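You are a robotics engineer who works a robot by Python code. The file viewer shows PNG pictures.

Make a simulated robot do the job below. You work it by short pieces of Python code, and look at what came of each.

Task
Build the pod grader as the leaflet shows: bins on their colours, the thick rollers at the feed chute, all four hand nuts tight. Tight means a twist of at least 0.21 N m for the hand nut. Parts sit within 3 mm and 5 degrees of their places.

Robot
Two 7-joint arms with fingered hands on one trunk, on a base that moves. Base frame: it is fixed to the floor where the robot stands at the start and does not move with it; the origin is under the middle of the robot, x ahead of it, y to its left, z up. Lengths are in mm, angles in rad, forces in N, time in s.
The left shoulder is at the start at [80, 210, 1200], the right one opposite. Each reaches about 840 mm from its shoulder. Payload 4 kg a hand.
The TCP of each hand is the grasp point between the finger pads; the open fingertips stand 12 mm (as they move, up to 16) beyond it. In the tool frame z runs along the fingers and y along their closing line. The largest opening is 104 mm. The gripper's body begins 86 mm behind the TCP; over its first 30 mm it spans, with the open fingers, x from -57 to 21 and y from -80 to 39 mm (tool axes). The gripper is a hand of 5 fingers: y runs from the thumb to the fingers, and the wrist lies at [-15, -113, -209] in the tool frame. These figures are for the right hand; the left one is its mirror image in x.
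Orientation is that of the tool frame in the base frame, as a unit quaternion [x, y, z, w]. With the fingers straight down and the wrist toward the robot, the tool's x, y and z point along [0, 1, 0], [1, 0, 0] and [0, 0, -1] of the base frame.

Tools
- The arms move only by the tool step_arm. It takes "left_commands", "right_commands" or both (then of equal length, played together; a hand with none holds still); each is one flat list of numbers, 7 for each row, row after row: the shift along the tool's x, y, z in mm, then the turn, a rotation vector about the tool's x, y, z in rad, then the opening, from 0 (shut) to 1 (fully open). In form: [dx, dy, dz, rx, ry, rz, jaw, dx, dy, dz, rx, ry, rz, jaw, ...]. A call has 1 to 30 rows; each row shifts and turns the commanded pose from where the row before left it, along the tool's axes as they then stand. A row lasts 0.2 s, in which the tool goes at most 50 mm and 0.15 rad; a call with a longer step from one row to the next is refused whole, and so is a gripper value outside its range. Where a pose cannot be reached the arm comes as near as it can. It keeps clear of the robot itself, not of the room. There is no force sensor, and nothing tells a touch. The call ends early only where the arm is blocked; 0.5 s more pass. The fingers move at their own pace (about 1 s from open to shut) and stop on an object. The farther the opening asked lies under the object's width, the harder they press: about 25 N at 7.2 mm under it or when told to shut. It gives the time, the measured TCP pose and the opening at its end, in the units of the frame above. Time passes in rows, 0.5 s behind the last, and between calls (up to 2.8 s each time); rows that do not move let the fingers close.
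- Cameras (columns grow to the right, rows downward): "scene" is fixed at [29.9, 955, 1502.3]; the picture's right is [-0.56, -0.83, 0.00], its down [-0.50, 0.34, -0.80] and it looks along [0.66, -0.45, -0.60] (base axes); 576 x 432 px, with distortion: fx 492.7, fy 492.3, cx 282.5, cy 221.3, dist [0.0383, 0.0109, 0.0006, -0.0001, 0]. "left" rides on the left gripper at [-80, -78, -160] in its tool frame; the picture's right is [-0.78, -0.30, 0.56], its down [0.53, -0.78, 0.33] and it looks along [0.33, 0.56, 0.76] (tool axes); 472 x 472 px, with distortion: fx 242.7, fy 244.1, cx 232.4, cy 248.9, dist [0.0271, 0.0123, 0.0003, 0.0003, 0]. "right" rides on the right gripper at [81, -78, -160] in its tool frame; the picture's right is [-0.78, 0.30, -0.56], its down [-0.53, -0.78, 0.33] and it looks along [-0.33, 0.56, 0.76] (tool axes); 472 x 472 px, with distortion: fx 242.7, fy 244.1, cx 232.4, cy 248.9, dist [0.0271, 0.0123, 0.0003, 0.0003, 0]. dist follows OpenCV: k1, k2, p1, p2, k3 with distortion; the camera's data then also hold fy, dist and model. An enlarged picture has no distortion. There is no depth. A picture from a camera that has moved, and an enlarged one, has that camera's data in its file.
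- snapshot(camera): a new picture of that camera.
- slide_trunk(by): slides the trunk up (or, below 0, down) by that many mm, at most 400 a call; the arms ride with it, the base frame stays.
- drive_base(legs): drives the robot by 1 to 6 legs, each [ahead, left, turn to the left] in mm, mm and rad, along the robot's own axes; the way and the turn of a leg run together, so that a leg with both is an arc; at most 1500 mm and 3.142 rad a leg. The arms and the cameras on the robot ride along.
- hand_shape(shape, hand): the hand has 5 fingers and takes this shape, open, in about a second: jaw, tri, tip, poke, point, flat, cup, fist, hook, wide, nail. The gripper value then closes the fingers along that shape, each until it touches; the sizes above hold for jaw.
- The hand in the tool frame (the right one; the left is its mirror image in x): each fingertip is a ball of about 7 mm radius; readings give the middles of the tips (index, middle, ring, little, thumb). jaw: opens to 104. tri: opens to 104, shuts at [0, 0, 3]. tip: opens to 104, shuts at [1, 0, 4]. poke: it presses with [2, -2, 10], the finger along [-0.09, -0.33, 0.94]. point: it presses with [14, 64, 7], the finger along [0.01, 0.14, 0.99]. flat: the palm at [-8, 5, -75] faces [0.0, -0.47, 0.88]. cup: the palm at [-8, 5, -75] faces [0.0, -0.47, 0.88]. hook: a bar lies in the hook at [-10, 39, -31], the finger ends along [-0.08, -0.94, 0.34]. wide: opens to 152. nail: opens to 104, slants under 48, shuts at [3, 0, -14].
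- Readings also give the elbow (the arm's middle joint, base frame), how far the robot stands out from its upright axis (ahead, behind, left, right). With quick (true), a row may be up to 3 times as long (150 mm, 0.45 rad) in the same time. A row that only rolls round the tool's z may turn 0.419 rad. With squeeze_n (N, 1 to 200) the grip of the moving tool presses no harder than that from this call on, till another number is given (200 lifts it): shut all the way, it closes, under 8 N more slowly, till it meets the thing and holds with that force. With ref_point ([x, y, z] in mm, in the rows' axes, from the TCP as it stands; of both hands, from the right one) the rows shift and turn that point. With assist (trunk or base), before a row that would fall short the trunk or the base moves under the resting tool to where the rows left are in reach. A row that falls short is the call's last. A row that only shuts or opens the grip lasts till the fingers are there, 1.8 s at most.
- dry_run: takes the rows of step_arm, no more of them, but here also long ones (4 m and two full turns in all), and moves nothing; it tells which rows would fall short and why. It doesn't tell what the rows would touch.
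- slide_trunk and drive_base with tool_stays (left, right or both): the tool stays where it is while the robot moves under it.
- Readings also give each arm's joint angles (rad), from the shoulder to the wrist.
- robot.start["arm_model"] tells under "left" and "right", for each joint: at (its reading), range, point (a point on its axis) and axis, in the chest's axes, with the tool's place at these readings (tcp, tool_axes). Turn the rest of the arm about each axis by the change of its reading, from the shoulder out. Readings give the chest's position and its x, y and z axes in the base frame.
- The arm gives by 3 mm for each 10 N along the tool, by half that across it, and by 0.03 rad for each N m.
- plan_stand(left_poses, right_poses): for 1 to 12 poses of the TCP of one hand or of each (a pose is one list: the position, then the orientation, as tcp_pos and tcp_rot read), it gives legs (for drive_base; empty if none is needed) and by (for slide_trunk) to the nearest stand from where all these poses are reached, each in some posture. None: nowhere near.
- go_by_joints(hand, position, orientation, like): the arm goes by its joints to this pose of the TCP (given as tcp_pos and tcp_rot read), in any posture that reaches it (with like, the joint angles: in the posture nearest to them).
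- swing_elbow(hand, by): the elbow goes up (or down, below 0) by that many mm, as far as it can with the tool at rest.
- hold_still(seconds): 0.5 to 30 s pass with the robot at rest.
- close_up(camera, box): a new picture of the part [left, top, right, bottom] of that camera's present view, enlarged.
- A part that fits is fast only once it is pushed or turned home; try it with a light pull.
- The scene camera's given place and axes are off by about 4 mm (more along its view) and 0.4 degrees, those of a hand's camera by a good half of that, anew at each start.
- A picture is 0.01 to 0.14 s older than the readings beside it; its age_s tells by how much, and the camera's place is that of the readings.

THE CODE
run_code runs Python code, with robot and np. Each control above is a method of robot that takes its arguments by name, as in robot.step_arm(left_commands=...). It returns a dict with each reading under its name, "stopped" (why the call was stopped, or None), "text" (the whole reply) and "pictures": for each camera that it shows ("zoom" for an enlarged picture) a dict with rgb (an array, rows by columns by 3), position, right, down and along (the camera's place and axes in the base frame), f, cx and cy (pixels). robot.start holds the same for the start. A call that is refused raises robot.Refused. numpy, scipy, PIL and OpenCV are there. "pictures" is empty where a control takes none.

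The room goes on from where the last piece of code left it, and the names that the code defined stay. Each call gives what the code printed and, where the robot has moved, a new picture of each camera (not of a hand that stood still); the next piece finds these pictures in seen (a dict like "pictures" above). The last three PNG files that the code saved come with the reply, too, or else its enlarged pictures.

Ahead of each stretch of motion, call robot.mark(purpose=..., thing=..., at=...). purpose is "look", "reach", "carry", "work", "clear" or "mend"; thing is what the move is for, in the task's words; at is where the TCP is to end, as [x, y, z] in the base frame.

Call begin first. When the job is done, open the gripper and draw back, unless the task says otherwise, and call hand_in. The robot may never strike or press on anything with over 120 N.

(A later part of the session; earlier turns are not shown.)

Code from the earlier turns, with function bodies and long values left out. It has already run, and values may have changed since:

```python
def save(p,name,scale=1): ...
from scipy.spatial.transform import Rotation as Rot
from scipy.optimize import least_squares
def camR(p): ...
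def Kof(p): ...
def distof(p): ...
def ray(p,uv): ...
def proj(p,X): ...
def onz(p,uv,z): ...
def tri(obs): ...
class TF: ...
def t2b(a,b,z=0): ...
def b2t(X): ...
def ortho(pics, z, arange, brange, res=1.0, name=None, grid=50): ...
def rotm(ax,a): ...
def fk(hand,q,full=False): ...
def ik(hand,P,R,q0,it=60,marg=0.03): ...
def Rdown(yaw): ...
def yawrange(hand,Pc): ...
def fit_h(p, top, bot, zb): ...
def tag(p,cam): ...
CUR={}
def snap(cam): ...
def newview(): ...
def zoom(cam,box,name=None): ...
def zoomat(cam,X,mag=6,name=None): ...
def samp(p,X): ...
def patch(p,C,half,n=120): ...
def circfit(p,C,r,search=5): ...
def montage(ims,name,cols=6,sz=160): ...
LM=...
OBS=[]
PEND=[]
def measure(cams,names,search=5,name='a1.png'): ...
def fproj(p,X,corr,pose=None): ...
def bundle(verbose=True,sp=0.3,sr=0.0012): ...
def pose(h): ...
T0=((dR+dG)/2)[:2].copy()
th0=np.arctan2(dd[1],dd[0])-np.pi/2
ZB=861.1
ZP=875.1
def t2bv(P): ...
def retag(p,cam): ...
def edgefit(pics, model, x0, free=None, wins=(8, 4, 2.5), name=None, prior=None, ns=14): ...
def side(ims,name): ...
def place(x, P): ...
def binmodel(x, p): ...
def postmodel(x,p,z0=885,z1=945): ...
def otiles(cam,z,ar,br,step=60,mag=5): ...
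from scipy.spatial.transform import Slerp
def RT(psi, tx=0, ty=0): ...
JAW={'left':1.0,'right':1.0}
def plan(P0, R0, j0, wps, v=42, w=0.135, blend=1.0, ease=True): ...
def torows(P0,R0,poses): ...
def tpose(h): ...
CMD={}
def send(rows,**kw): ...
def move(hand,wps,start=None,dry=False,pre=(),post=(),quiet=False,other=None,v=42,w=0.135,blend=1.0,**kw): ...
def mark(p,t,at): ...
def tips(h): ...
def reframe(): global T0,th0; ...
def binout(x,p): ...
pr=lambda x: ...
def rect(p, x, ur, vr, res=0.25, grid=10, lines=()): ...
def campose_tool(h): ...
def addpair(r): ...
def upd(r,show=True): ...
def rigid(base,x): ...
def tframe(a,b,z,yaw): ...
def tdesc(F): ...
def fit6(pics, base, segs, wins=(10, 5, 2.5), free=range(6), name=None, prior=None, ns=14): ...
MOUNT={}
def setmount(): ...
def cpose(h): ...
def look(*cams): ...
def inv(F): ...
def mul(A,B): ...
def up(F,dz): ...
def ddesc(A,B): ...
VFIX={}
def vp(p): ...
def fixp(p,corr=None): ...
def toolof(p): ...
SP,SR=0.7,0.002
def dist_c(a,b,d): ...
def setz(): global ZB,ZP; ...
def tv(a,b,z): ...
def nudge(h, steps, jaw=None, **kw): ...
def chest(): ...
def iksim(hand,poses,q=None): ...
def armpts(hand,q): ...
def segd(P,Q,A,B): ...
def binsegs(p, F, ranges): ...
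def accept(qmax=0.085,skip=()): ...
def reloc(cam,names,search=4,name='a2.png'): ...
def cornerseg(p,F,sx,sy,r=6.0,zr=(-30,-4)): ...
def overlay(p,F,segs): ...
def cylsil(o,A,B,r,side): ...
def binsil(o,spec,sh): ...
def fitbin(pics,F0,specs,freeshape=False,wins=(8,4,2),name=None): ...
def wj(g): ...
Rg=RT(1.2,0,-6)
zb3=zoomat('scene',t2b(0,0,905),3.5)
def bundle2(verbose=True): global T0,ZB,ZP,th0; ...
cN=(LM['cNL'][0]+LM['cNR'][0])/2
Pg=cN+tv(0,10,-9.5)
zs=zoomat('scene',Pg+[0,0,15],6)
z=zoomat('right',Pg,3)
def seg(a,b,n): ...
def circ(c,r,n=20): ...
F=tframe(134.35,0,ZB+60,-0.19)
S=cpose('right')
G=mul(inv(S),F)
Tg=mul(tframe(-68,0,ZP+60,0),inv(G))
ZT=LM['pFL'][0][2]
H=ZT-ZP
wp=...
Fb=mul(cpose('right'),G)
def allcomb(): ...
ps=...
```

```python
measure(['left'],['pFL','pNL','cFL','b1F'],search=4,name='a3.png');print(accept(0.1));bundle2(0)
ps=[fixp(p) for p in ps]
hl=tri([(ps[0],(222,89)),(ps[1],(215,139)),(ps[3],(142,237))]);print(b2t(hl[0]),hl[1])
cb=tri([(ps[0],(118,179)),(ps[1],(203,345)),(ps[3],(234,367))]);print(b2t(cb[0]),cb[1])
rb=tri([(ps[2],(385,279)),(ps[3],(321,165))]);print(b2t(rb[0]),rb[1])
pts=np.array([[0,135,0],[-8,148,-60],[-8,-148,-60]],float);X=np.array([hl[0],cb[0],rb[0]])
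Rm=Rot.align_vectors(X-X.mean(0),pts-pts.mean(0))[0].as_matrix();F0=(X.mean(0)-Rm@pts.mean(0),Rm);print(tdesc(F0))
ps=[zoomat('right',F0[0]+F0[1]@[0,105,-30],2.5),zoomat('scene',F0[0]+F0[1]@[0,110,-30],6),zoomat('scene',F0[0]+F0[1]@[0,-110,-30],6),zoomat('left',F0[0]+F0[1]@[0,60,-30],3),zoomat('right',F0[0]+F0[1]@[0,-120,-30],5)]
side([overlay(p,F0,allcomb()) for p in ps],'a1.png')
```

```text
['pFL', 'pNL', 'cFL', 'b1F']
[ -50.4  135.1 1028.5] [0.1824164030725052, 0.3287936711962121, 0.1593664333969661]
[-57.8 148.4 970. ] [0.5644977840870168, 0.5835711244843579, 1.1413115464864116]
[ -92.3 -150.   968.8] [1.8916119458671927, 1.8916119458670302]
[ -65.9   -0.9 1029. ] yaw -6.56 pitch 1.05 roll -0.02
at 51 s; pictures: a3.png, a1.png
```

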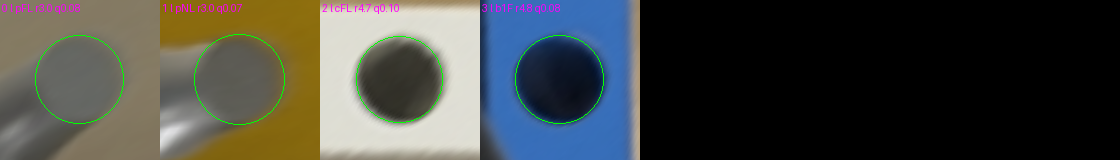

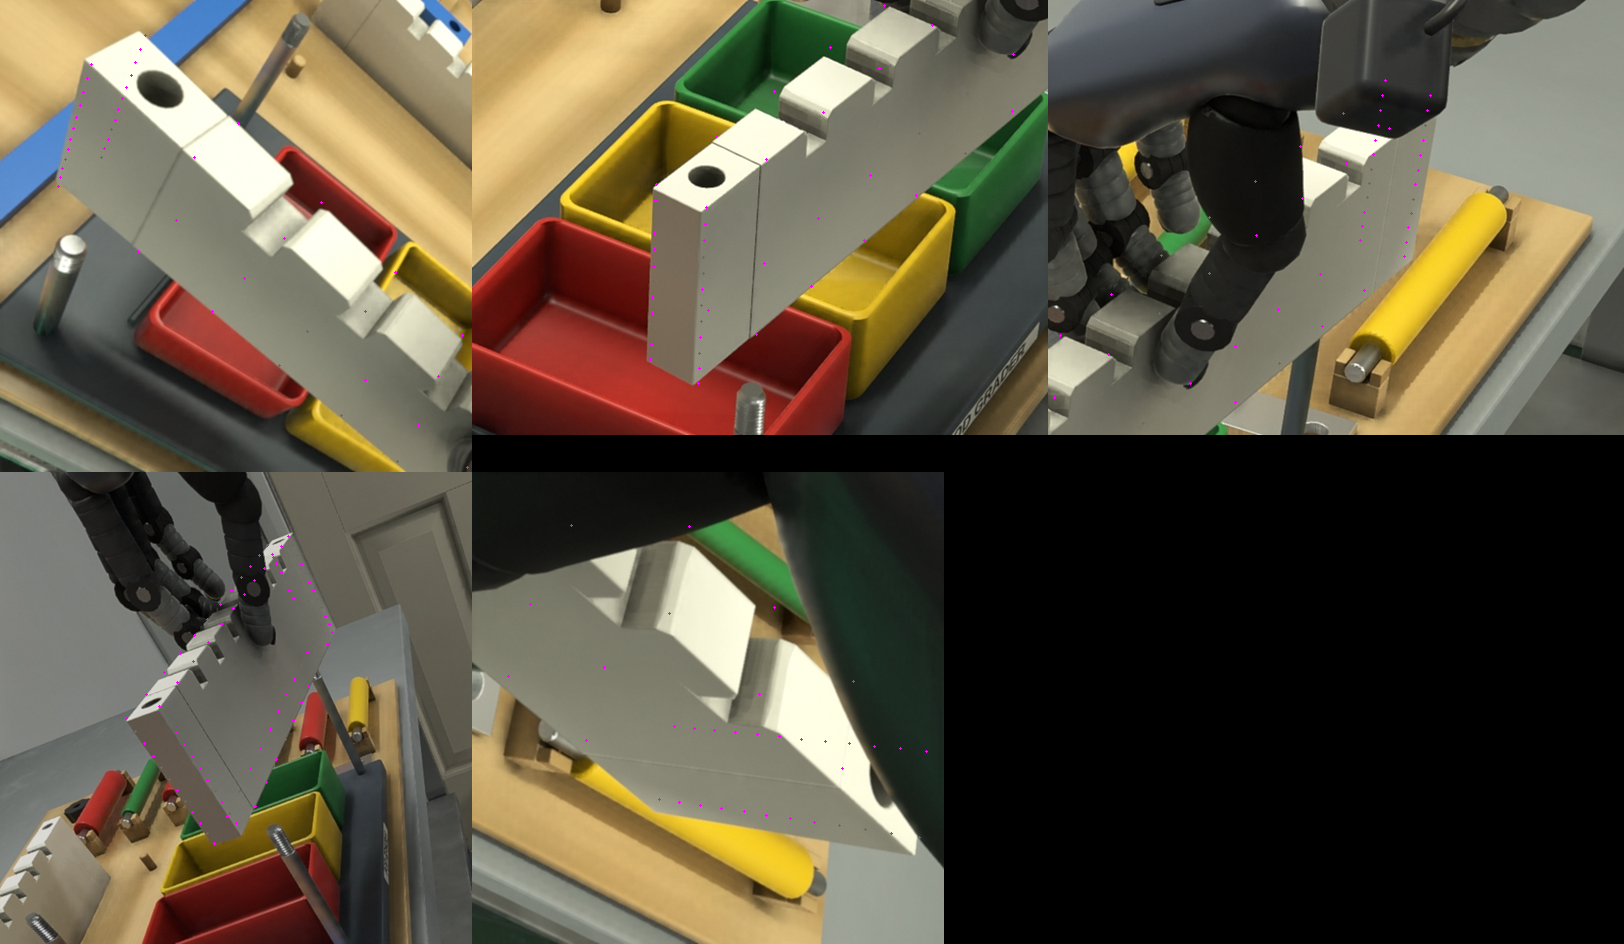

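```python
cs_r=seg((-8,146,-60),(-8,40,-60),20)+seg((-8,148,-3),(-8,148,-57),10)+seg((-6,148,0),(6,148,0),6)+seg((8,146,0),(8,105,0),10)+seg((-8,146,0),(-8,105,0),10)+circ((0,135,0),4.9)
cs_s=seg((-8,146,-60),(-8,20,-60),20)+seg((8,148,-3),(8,148,-57),10)+seg((-6,148,-60),(6,148,-60),6)+seg((8,146,0),(8,105,0),10)+seg((-8,146,0),(-8,105,0),10)+circ((0,135,0),4.9)
cs_s2=seg((-8,-146,-60),(-8,-40,-60),20)+seg((-8,-148,-35),(-8,-148,-57),10)
cs_l=seg((-8,146,-60),(-8,-146,-60),20)+seg((8,148,-3),(8,148,-57),10)+seg((-6,148,-60),(6,148,-60),6)+seg((8,146,0),(8,105,0),6)+seg((-8,-148,-3),(-8,-148,-57),10)
cs_r2=seg((-8,-146,-60),(-8,-80,-60),12)+seg((-8,-148,-3),(-8,-148,-57),10)+seg((-8,-146,0),(-8,-105,0),10)
F,q=fit6(ps,F0,[cs_r,cs_s,cs_s2,cs_l,cs_r2],wins=(16,10,5,2.5),name='a1.png',ns=1);print(tdesc(F),q)
def holes(F,z=-60,d=135): return [b2t(F[0]+F[1]@[0,s*d,z]) for s in(1,-1)]
print(holes(F))
for idx in([0,4],[1,2],[0,1,2,4]):
    f,q=fit6([ps[i] for i in idx],F,[[cs_r,cs_s,cs_s2,cs_l,cs_r2][i] for i in idx],wins=(4,2.5),ns=1);print(idx,tdesc(f),holes(f),q)
```

```text
[ -67.7    1.1 1029.4] yaw -7.34 pitch 0.42 roll -0.17 0.13007237827826065
[array([-50.9, 134.9, 969. ]), array([ -85.4, -132.9,  969.8])]
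[0, 4] [ -67.3    1.5 1028.6] yaw -7.48 pitch 0.59 roll -0.41 [array([-50.4, 135.1, 967.7]), array([ -85.5, -132.6,  969.6])] 0.07192152132351454
[1, 2] [ -66.2   -2.2 1026.7] yaw -7.53 pitch 0.61 roll -0.38 [array([-49.2, 131.3, 965.8]), array([ -84.6, -136.4,  967.6])] 0.06254421371454459
[0, 1, 2, 4] [ -67.7    1.1 1029.3] yaw -7.35 pitch 0.45 roll -0.19 [array([-50.9, 134.9, 968.8]), array([ -85.4, -132.9,  969.7])] 0.09144422694156851
at 51 s; pictures: a1.png
```

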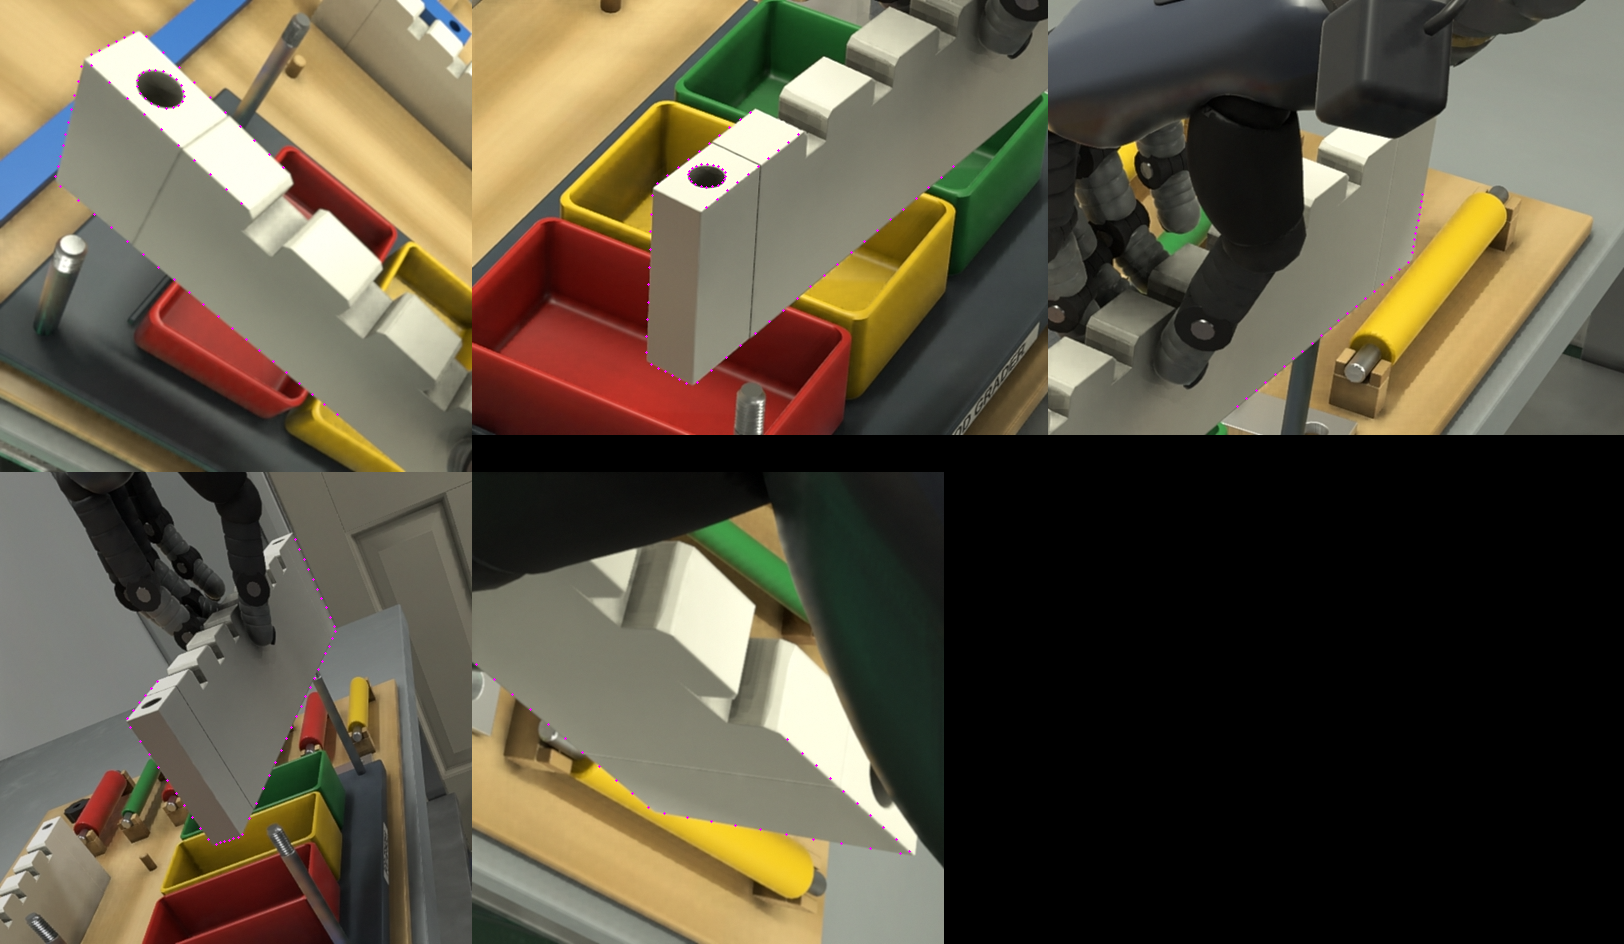

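```python
def fitcomb(F0,wins=(8,4,2.5),useleft=False,name='a1.png'):
    ps=[zoomat('right',F0[0]+F0[1]@[0,105,-30],2.5),zoomat('scene',F0[0]+F0[1]@[0,110,-30],6),zoomat('scene',F0[0]+F0[1]@[0,-110,-30],6),zoomat('right',F0[0]+F0[1]@[0,-120,-30],5)]
    F,q=fit6(ps,F0,[cs_r,cs_s,cs_s2,cs_r2],wins=wins,name=name,ns=1);print(tdesc(F),holes(F),round(q,2));return F
S=cpose('right');G=mul(inv(S),F);ZT=LM['pFL'][0][2];H=ZT-ZP;Tg=mul(tframe(-68,0,ZP+60,0),inv(G))
mark('carry','side comb',Tg[0]);move('right',[(up(Tg,H+3)[0],Tg[1],0,5)],start=S,w=0.05);look('right','scene')
reloc('right',['pFL','cFL','b1F','b2R','chR']);print(ddesc(cpose('right'),CMD['right']))
Fb=mul(cpose('right'),G);print(tdesc(Fb));F=fitcomb(Fb);print(ZT)
```

```text
right [ -69.8    9.1 1013.6] psi 8.74 tilt [-0.18, -5.69] gap 8.0 q [0.18, 1.74, -1.57, 2.06, 1.09, -1.68, 1.68] t 52.3 | off [-1.7 -0.8 -0.9] [0.32, 0.12, -0.3]
reloc right ['pFL', 'cFL', 'b1F', 'chR'] [-0.1 -0.1 -0. ]
(array([-0.9, -0.4,  0.2]), [-0.1, 0.44, 0.17])
[ -68.8   -0.3 1026.2] yaw 0.17 pitch 0.44 roll -0.10
[ -68.9   -0.7 1026.6] yaw 1.07 pitch 0.66 roll 0.03 [array([-72.1, 134.3, 966.7]), array([ -67.1, -135.7,  966.6])] 0.12
962.9352485783398
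at 52 s; pictures: scene, right, a2.png, a1.png
```

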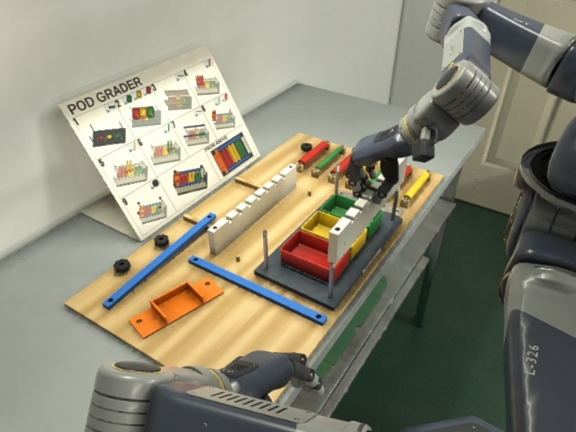

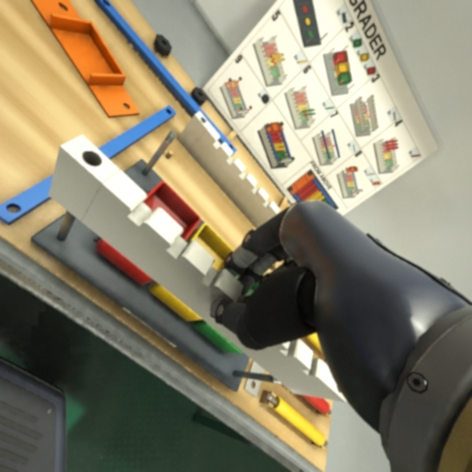

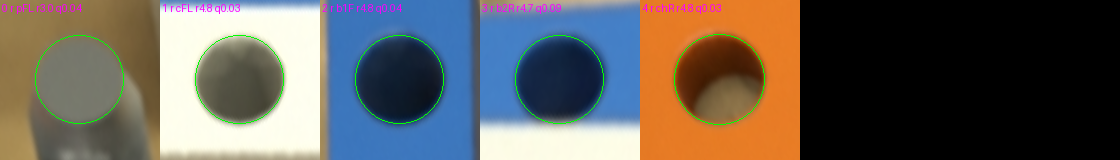

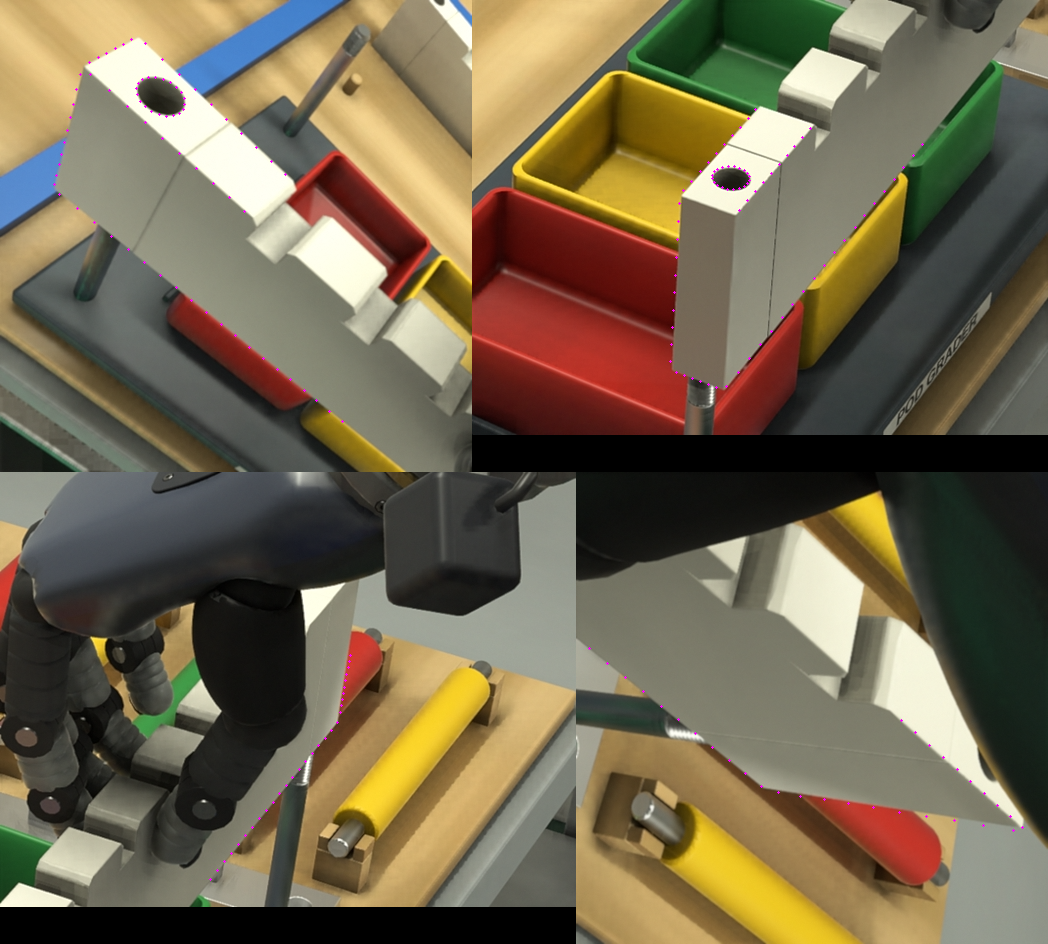

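```python
def correct(h,F,Ft,rows=1,extra=()):
    # move the hand so that the held thing goes from pose F to pose Ft, as a change of the commanded pose
    D=mul(Ft,inv(F));S=cpose(h);N=mul(D,S);P,R=CMD[h];Pn=P+(N[0]-S[0]);Rn=D[1]@R
    sl=Slerp([0,1],Rot.from_matrix([R,Rn]));ps=[(P+(Pn-P)*t,sl(t).as_matrix(),JAW[h]) for t in np.arange(1,rows+1)/rows]
    for dz in extra: Pn=Pn+[0,0,dz];ps.append((Pn,Rn,JAW[h]))
    send({h:torows(P,R,ps)});CMD[h]=(Pn,Rn);print(tpose(h),'| off',b2t(pose(h)[0])-b2t(Pn))
mark('carry','side comb',Tg[0]);G=mul(inv(cpose('right')),F);correct('right',F,tframe(-68,0,ZT+62.5,0),rows=2);look('right','scene')
reloc('right',['pFL','cFL','b1F','b1N','chR'])
Fb=mul(cpose('right'),G);print(tdesc(Fb));F=fitcomb(Fb)
```

```text
right [ -68.1    9.5 1015.4] psi 7.65 tilt [-1.31, -5.72] gap 7.7 q [0.17, 1.74, -1.57, 2.06, 1.08, -1.69, 1.7] t 53.1 | off [-1.2 -1.1  2.1]
reloc right ['pFL', 'cFL', 'b1F', 'b1N', 'chR'] [-0.8 -0.  -0.3]
[ -67.7   -0.2 1027.6] yaw 0.27 pitch -0.31 roll 0.11
[ -67.    -0.3 1026.6] yaw 1.07 pitch 0.18 roll 0.65 [array([-69.7, 135.3, 968.1]), array([ -64.7, -134.6,  965. ])] 0.08
at 53 s; pictures: scene, a2.png, a1.png
```

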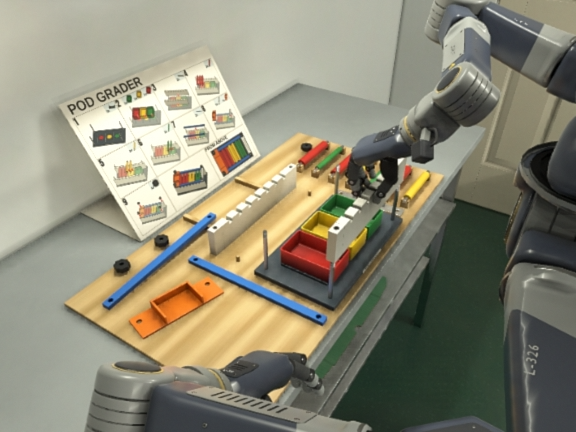

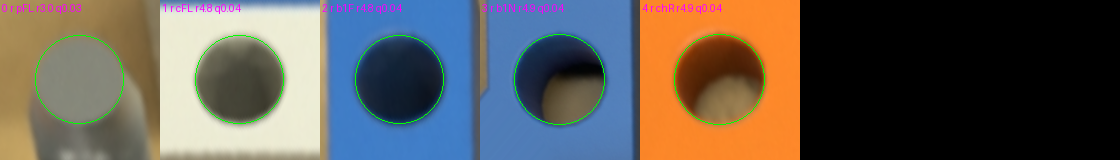

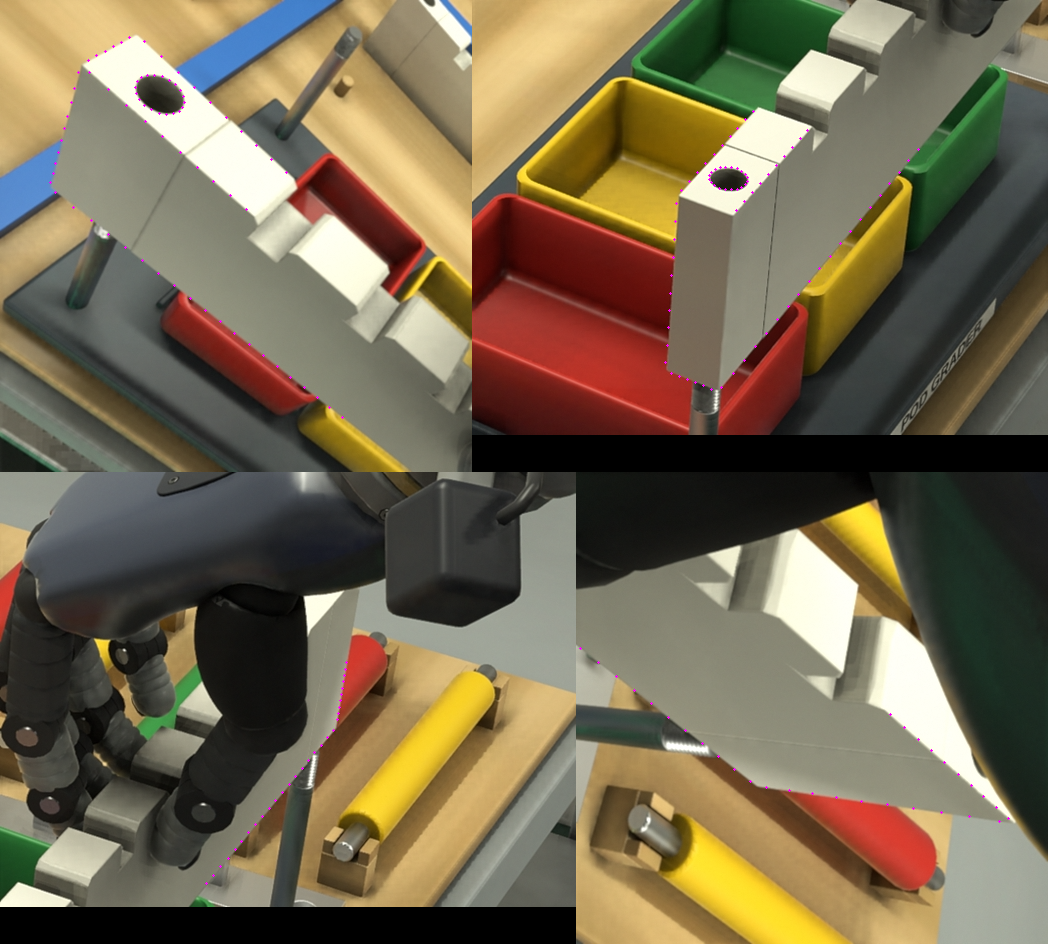

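```python
print(tips('right'));G1=G
def gdesc(G): return G[0],Rot.from_matrix(G[1]@Rot.from_matrix(G[1]).inv().as_matrix()).as_rotvec()
def gdiff(Ga,Gb): return (Gb[0]-Ga[0]).round(2).tolist(),np.degrees(Rot.from_matrix(Gb[1]@Ga[1].T).as_rotvec()).round(2).tolist()
G=mul(inv(cpose('right')),F);print(gdiff(G1,G));G1=G
correct('right',F,tframe(-68,0,ZT+62.5,0),rows=2);look('right','scene');print(tips('right'))
reloc('right',['pFL','cFL','b1F','b1N','chR'])
Fb=mul(cpose('right'),G);print(tdesc(Fb));F=fitcomb(Fb);G=mul(inv(cpose('right')),F);print(gdiff(G1,G))
```

```text
[[  5.5  13.6   4.6]
 [-11.   11.8   4.1]
 [-28.6  10.2  -0.6]
 [-42.4   8.6 -11.9]
 [  1.  -13.    1.9]]
([-0.05, 0.67, 1.04], [0.33, 0.61, -0.83])
right [ -69.5   10.7 1013.3] psi 6.51 tilt [-1.23, -6.6] gap 7.7 q [0.14, 1.74, -1.58, 2.05, 1.08, -1.72, 1.73] t 53.8 | off [-1.8 -0.1  1.2]
[[  5.5  13.6   4.6]
 [-11.   11.8   4.1]
 [-28.6  10.2  -0.6]
 [-42.4   8.6 -11.9]
 [  1.  -13.    1.9]]
reloc right ['pFL', 'cFL', 'b1F', 'b1N', 'chR'] [ 0.2 -0.2  0.2]
[ -68.5    0.7 1024.5] yaw -0.16 pitch -0.09 roll -0.03
[ -68.5    0.6 1024.7] yaw -0.18 pitch -0.15 roll 0.01 [array([-67.9, 135.6, 964.7]), array([ -68.8, -134.4,  964.7])] 0.09
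([-0.09, -0.02, -0.18], [-0.06, 0.03, 0.03])
at 54 s; pictures: scene, a2.png, a1.png
```

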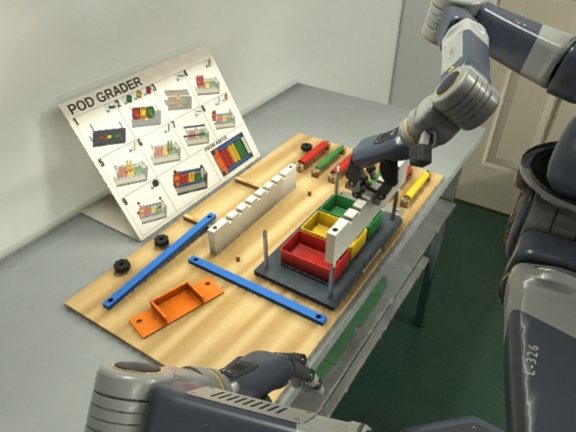

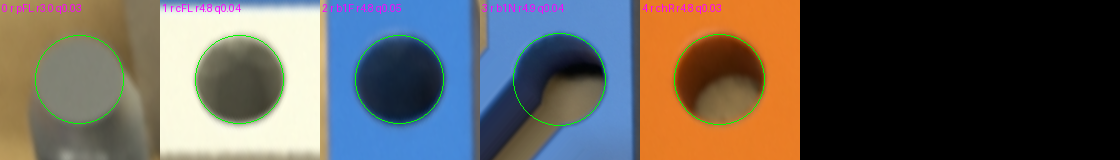

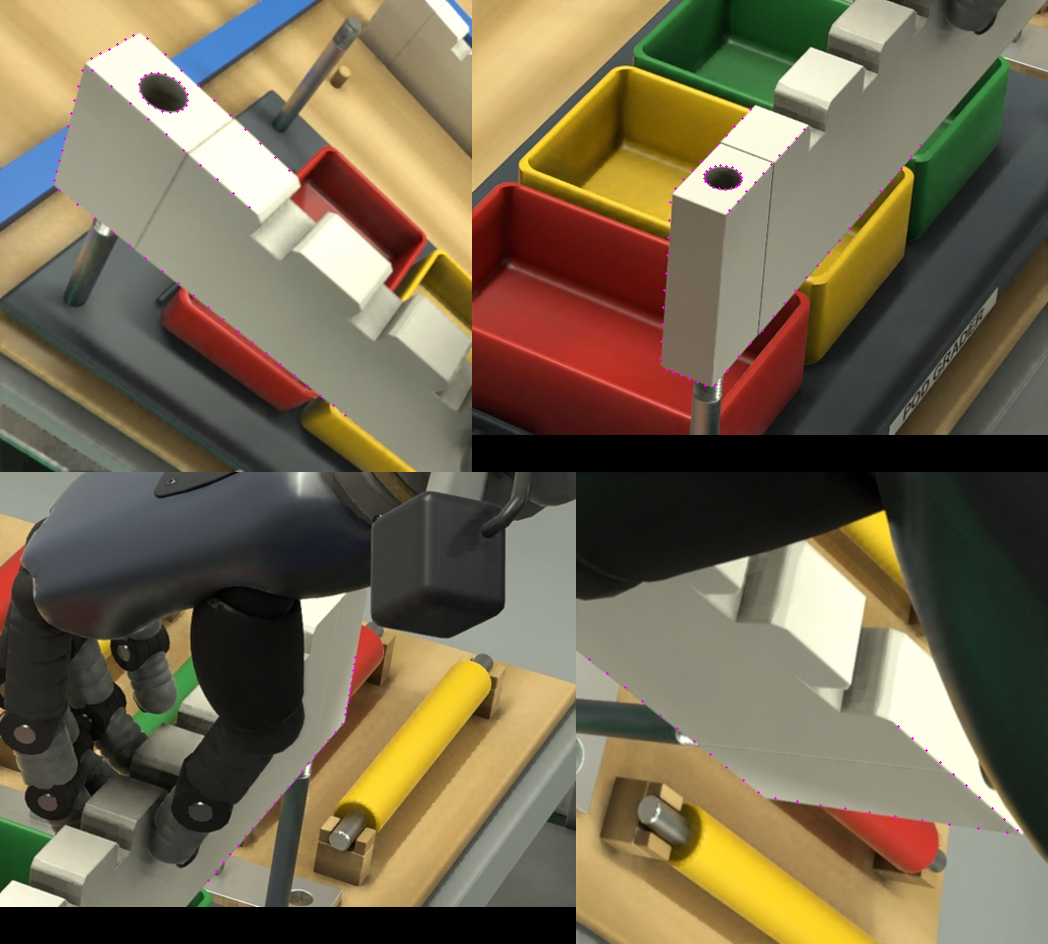

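```python
mark('carry','side comb',Tg[0]);nudge('right',[(.3,-.5,-2,.1),(0,0,-3,0),(0,0,-3.5,0),(0,0,-4,0)]);look('right','scene')
reloc('right',['pFL','cFL','b1F','b1N','chR'])
Fb=mul(cpose('right'),G);print(tdesc(Fb));F=fitcomb(Fb)
```

```text
right [-68.4  11.2 999.3] psi 6.57 tilt [-1.22, -6.6] gap 7.6 q [0.14, 1.73, -1.63, 2.05, 1.05, -1.69, 1.75] t 54.9 | off [-1.   1.  -0.3]
reloc right ['pFL', 'cFL', 'b1F', 'b1N', 'chR'] [-0.5 -0.1 -0.3]
[ -67.8    0.2 1011.1] yaw -0.13 pitch -0.07 roll 0.03
[ -67.9    0.3 1010.8] yaw 0.28 pitch -0.24 roll 0.02 [array([-68.3, 135.3, 950.9]), array([ -67. , -134.7,  950.8])] 0.1
at 55 s; pictures: scene, right, a2.png, a1.png
```

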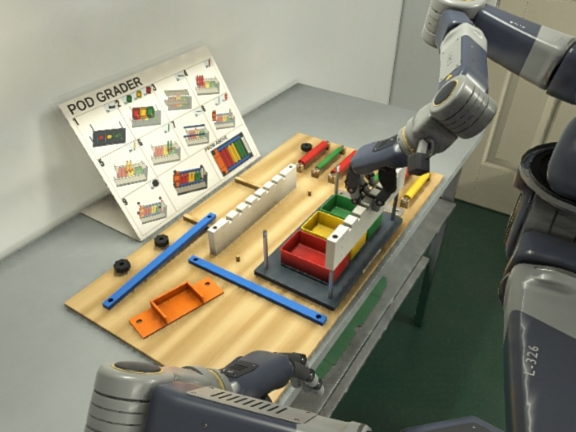

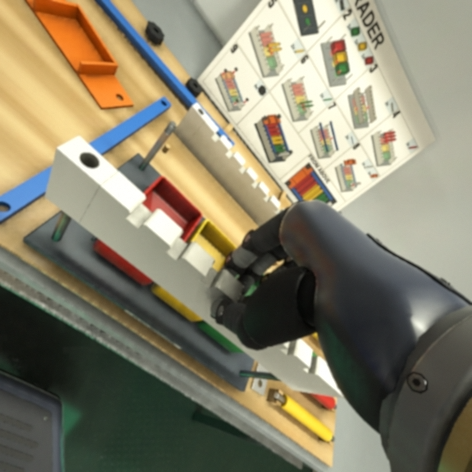

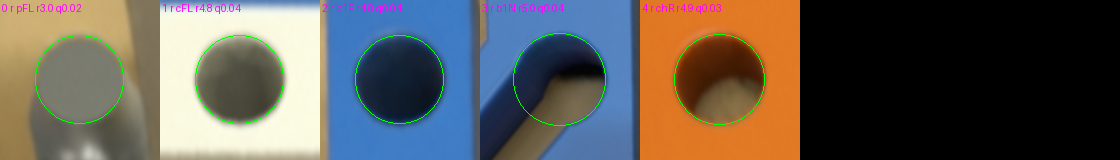

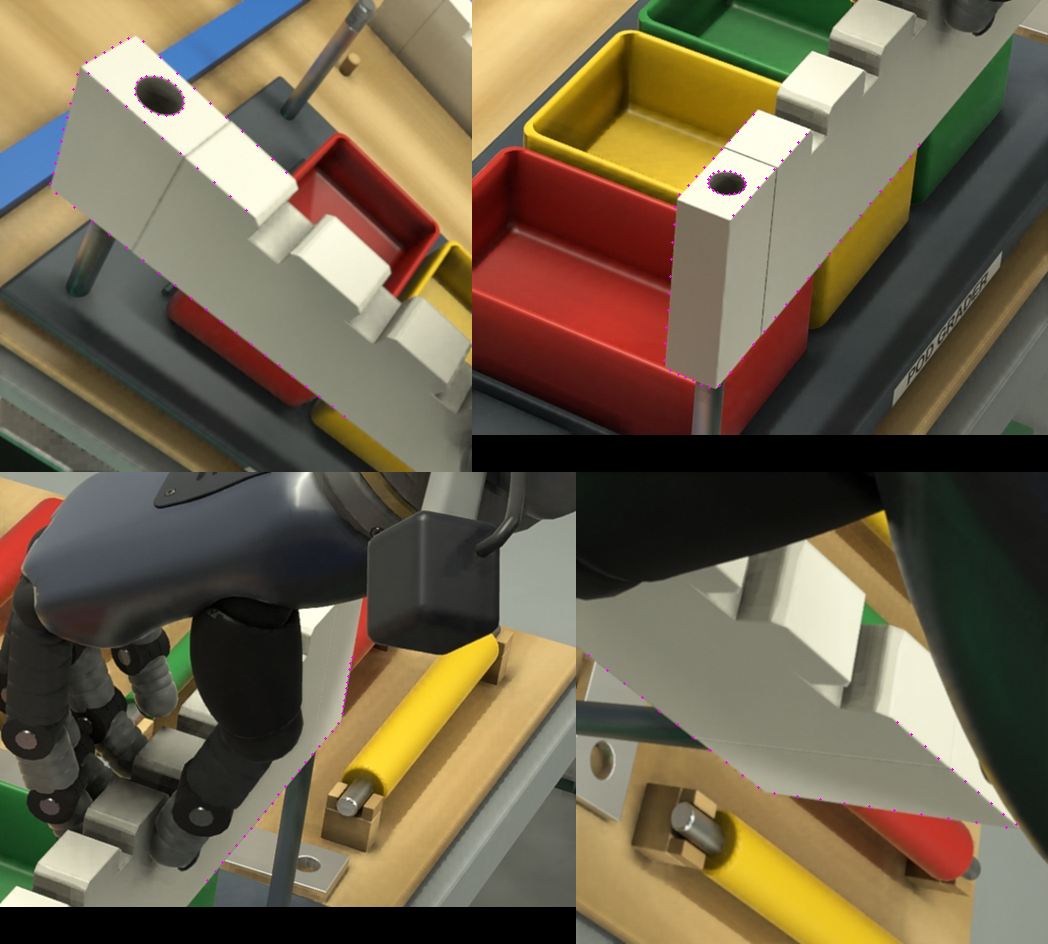

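```python
G=mul(inv(cpose('right')),F);dz=ZP+60-F[0][2];print(dz)
mark('carry','side comb',Tg[0]);nudge('right',[(-.2,-.2,dz*k,-.03) for k in(.08,.14,.17,.17,.17,.13,.09,.05)][:1]+[(0,0,dz*k,0) for k in(.14,.17,.17,.17,.13,.09,.05)]);look('right','scene')
reloc('right',['pFL','cFL','b1F','b1N','chR','pNL'])
Fb=mul(cpose('right'),G);print(tdesc(Fb));F=fitcomb(Fb);print(ZP+60)
```

```text
-77.31422563030242
right [-69.8  11.2 922.6] psi 6.57 tilt [-1.26, -6.44] gap 7.6 q [0.11, 1.56, -1.86, 2.03, 0.81, -1.6, 1.85] t 56.9 | off [-2.3  1.1  0.4]
reloc right ['pFL', 'cFL', 'b1F', 'b1N', 'chR', 'pNL'] [0.5 0.8 0.4]
[-68.9  -0.3 933.7] yaw 0.29 pitch -0.32 roll 0.11
[-68.9  -0.7 934. ] yaw 0.02 pitch -0.11 roll -0.11 [array([-68.8, 134.2, 873.8]), array([ -68.7, -135.8,  874.3])] 0.08
933.4644910902533
at 57 s; pictures: scene, right, a2.png, a1.png
```

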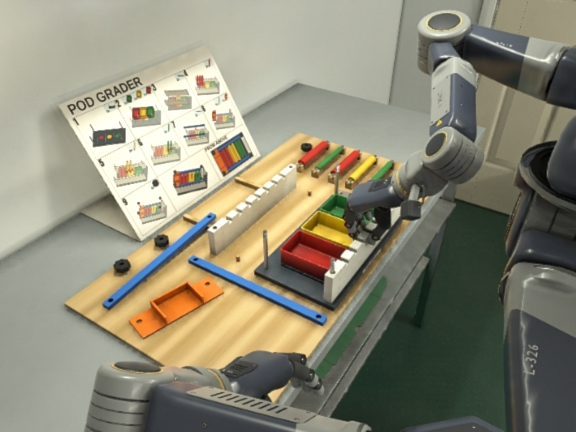

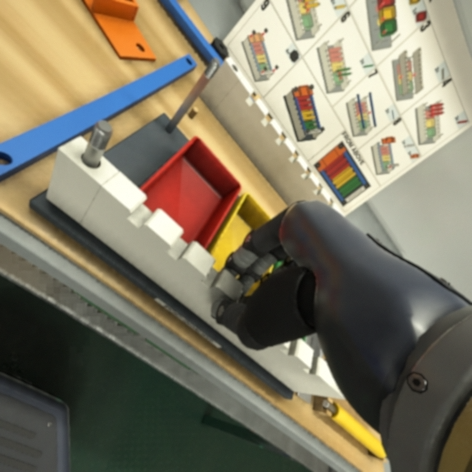

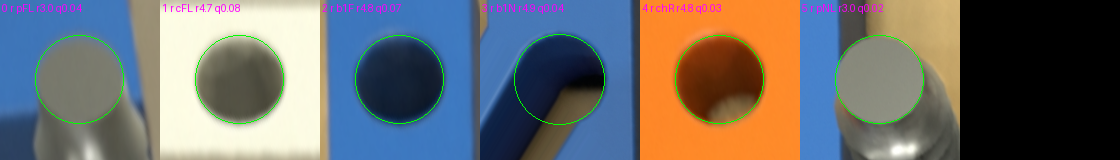

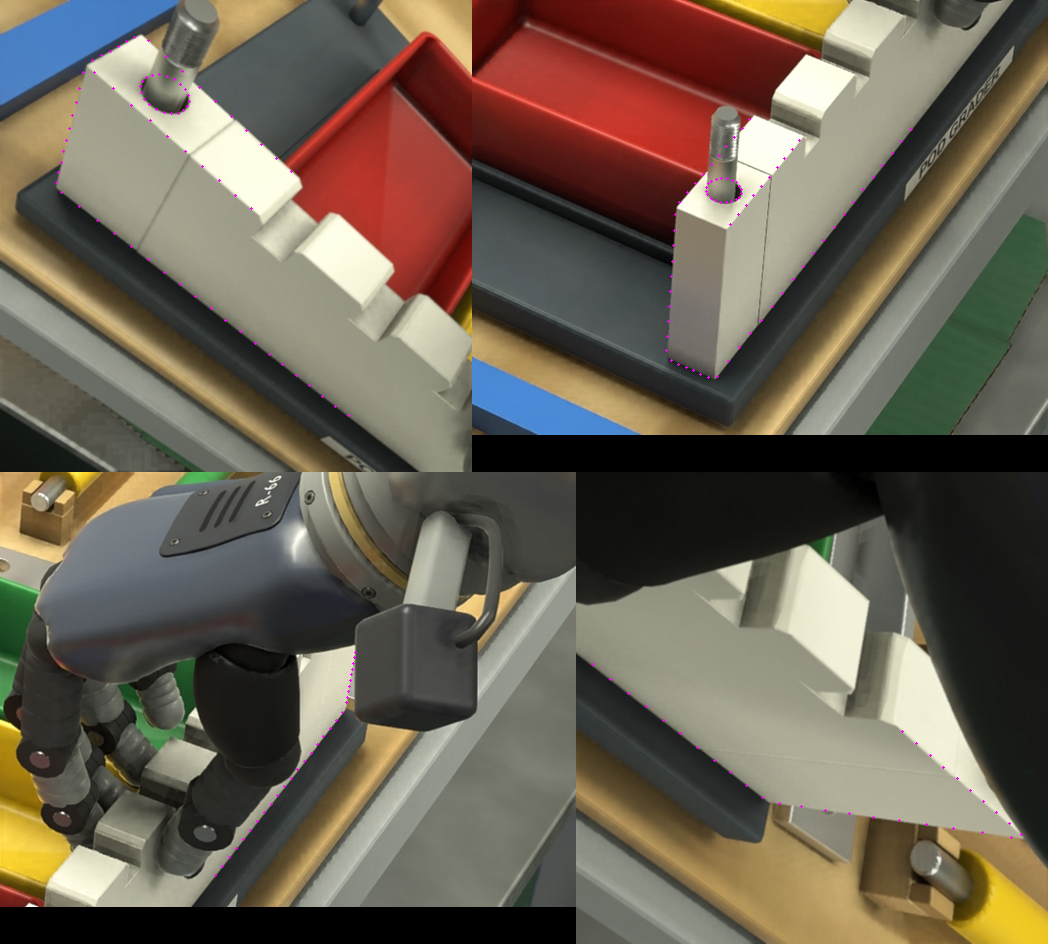

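```python
Gc=mul(inv(cpose('right')),F);cF=(LM['cFL'][0]+LM['cFR'][0])/2;Fc=(cF,rotm([0,0,1],th0));Tg=mul(Fc,inv(Gc));print(b2t(Tg[0]),Gc[0])
S=CMD['right'];mark('clear','side comb',S[0]+[0,0,30]);send({'right':[[0]*6+[wj(34)]]})
wp=[(S[0]+[0,0,35],S[1],wj(36),22),(S[0]+tv(60,0,55),S[1],wj(38)),(Tg[0]+tv(-25,0,55),Tg[1],wj(38)),(Tg[0]+[0,0,24],Tg[1],wj(38),22)]
mark('reach','side comb',Tg[0]);move('right',wp,start=S);look('right','scene')
reloc('right',['cFL','cFR','b1F','b2R','chR']);print(ddesc(cpose('right'),CMD['right']))
measure(['scene'],['pFL','pNL'],name='a3.png');print([(o['nm'],b2t(o['c'])) for o in PEND]);PEND.clear()
```

```text
[186.9  10.6 908.2] [-11.8  -0.9 -10. ]
right [183.2  12.1 932.3] psi 6.98 tilt [-1.24, -6.44] gap 39.3 q [0.1, 1.56, -1.76, 1.15, 0.98, -1.11, 1.09] t 60.5 | off [-3.7  1.5  0.1] [-0.12, -0.06, -0.42]
reloc right ['cFL', 'cFR', 'b1F', 'b2R'] [ 0.6 -1.  -0.4]
(array([-2.8,  0.4,  0.1]), [-0.19, -0.01, 0.51])
[('pFL', array([ 68. , 135. , 962.8])), ('pNL', array([-71.9, 135.7, 962.8]))]
at 61 s; pictures: scene, right, a2.png, a3.png
```

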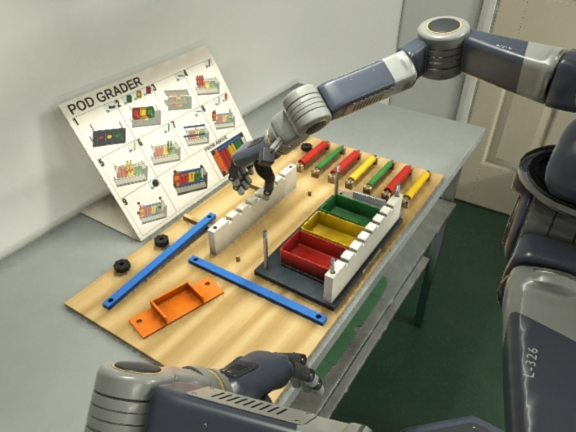

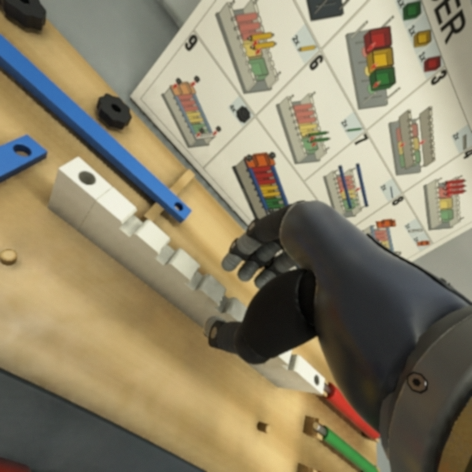

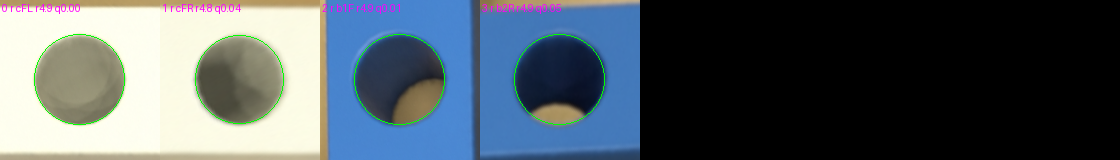

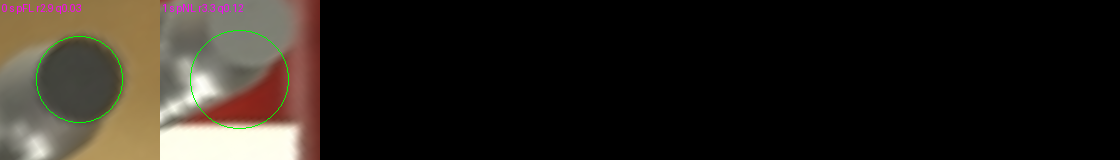

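```python
cF=(LM['cFL'][0]+LM['cFR'][0])/2;Fc=(cF,rotm([0,0,1],th0));Tg=mul(Fc,inv(Gc))
mark('reach','side comb',Tg[0]);move('right',[(Tg[0]+[0,0,-.3],Tg[1],wj(34),16)],start=cpose('right'),post=(0,),squeeze_n=25);print(tips('right'));look('right','scene')
reloc('right',['b1F','b2R','chR']);F=fitcomb(Fc,name=None)
S=cpose('right');G=mul(inv(S),F);print(gdiff(Gc,G));ZT=LM['pFL'][0][2];H=ZT-ZP;Tg=mul(tframe(68,0,ZP+60,0),inv(G))
assert np.linalg.norm(G[0]-Gc[0])<4
wp=[(S[0]+[0,0,40],S[1],0,20),(S[0]+tv(-10,0,118),S[1],0,35),(up(Tg,H+18)[0]+tv(15,0,0),Tg[1],0,30),(up(Tg,H+5)[0],Tg[1],0,10)]
mark('carry','side comb',Tg[0]);move('right',wp,start=S);look('right','scene');print(tips('right'))
reloc('right',['pNL','b1F','b1N','b2R','chR','b2L']);Fb=mul(cpose('right'),G);print(tdesc(Fb));F=fitcomb(Fb,wins=(20,12,6,2.5))
```

```text
right [187.3  10.9 908.9] psi 6.56 tilt [-1.16, -6.5] gap 9.2 q [0.09, 1.51, -1.78, 1.11, 0.94, -1.08, 1.11] t 62.6 | off [0.5 0.2 1. ] [-0.0, -0.12, -0.01]
[[  6.2  11.1   4.4]
 [-12.    8.6   3.2]
 [-27.9   7.2   1.1]
 [-42.4   6.2 -11.6]
 [  0.8 -15.9   2.8]]
reloc right ['b1F', 'b2R'] [-0.4 -0.5 -0.1]
[186.   -0.1 919.5] yaw 0.01 pitch -1.05 roll -0.02 [array([187.1, 134.9, 859.5]), array([ 187.1, -135.1,  859.6])] 0.1
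([0.21, -2.82, 0.37], [-1.04, 0.06, 0.08])
right [  69.    12.5 1017.7] psi 6.26 tilt [-0.2, -5.74] gap 5.1 q [0.22, 1.76, -1.64, 1.62, 1.1, -1.42, 1.32] t 65.3 | off [-1.5  1.8  0.7] [-0.05, 0.69, 0.38]
[[  8.2   8.6   4.5]
 [-12.    8.6   3.2]
 [-27.9   7.2   1.1]
 [-42.7   4.6 -11.9]
 [ -1.4 -15.4   3.4]]
reloc right ['b1F', 'b2R', 'chR'] [-0.2  0.2  0.2]
[  66.6    1.2 1028.1] yaw -0.38 pitch 0.10 roll 0.37
[  64.2    1.1 1031.7] yaw 1.26 pitch 0.96 roll 0.05 [array([ 60.2, 136.1, 971.8]), array([  66.2, -133.8,  971.5])] 0.13
at 65 s; pictures: scene, right, a2.png, a1.png
```

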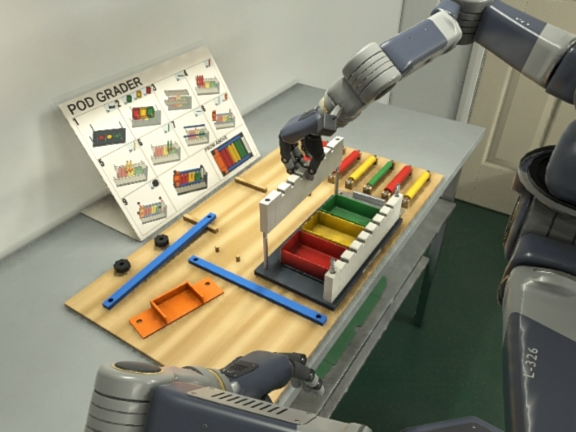

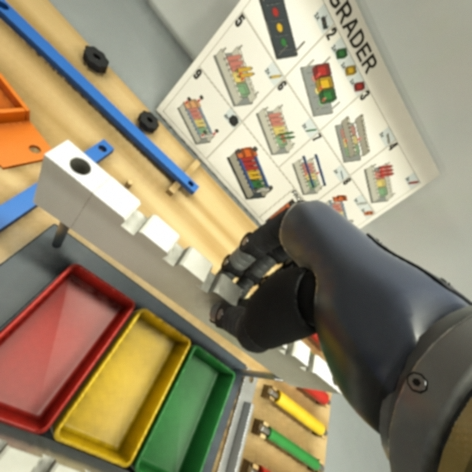

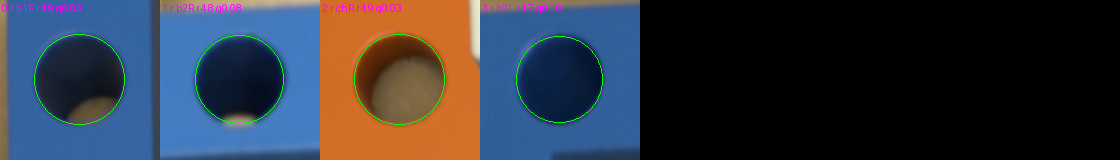

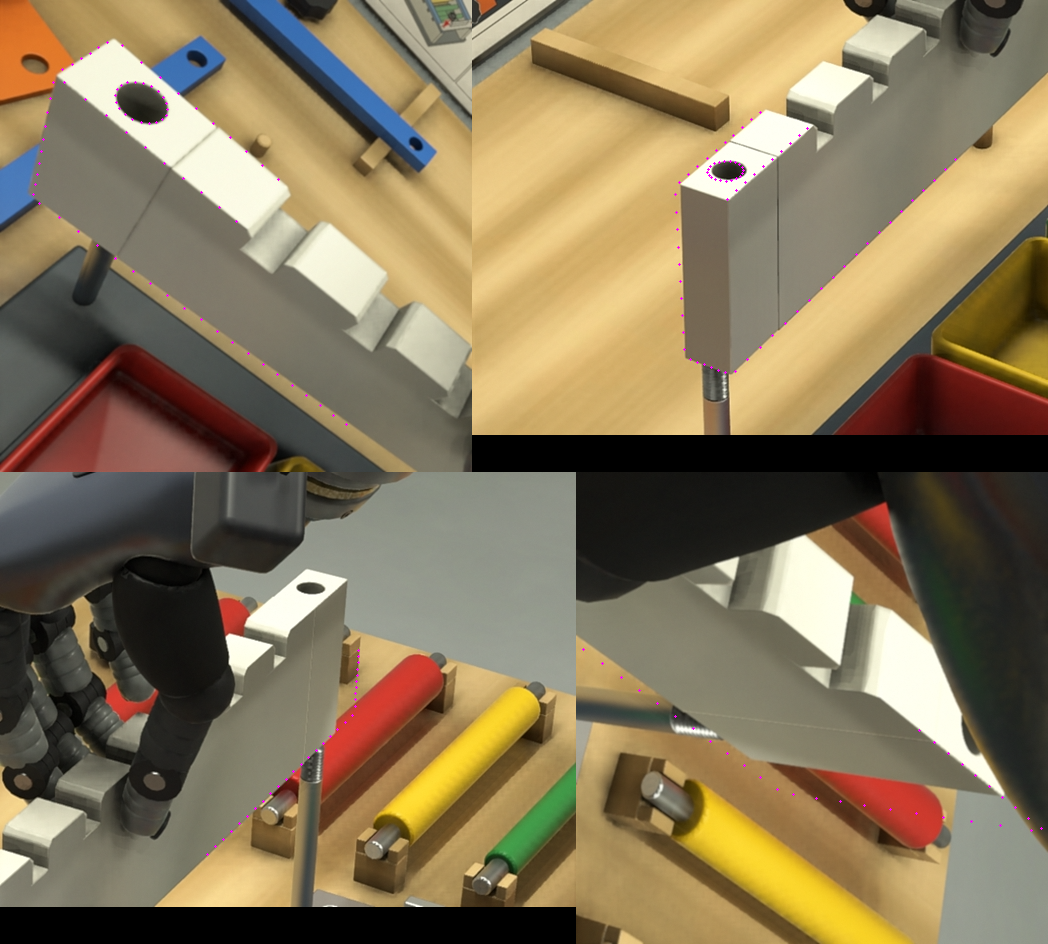

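```python
F0=Fb;ps=[zoomat('right',F0[0]+F0[1]@[0,105,-30],2.5),zoomat('scene',F0[0]+F0[1]@[0,110,-30],6),zoomat('scene',F0[0]+F0[1]@[0,-110,-30],6),zoomat('right',F0[0]+F0[1]@[0,-120,-30],5)]
def pnp(F0,obs):
    def res(x):
        P,R=rigid(F0,x);return np.concatenate([proj(fixp(p),P+R@np.array(X,float))[0]-uv for p,X,uv in obs])
    f=least_squares(res,np.zeros(6));return rigid(F0,f.x),np.abs(f.fun).max()
F0,e=pnp(Fb,[(ps[0],(0,135,0),(142,103)),(ps[0],(-8,148,-60),(33,187)),(ps[1],(0,135,0),(256,171)),(ps[1],(-8,148,-60),(259,374)),(ps[2],(0,-135,0),(310,116)),(ps[2],(-8,-148,-60),(337,262)),(ps[3],(-8,-148,0),(429,325)),(ps[3],(-8,-148,-60),(164,292))]);print(tdesc(F0),e)
cs_s2=seg((-8,-146,-60),(-8,-40,-60),20)+seg((-8,-148,-5),(-8,-148,-57),10)+circ((0,-135,0),4.9)
F=fitcomb(F0);G=mul(inv(cpose('right')),F);print(gdiff(Gc,G))
```

```text
[  66.6    1.  1027.4] yaw 2.21 pitch 0.78 roll 2.12 7.6211130742802595
[  66.5    1.  1027.7] yaw 2.37 pitch 0.51 roll 1.95 [array([ 60.3, 137.8, 972.3]), array([  71.4, -131.8,  963.1])] 0.16
([0.07, -2.95, 0.87], [-1.06, 1.7, -2.65])
at 65 s; pictures: a1.png
```

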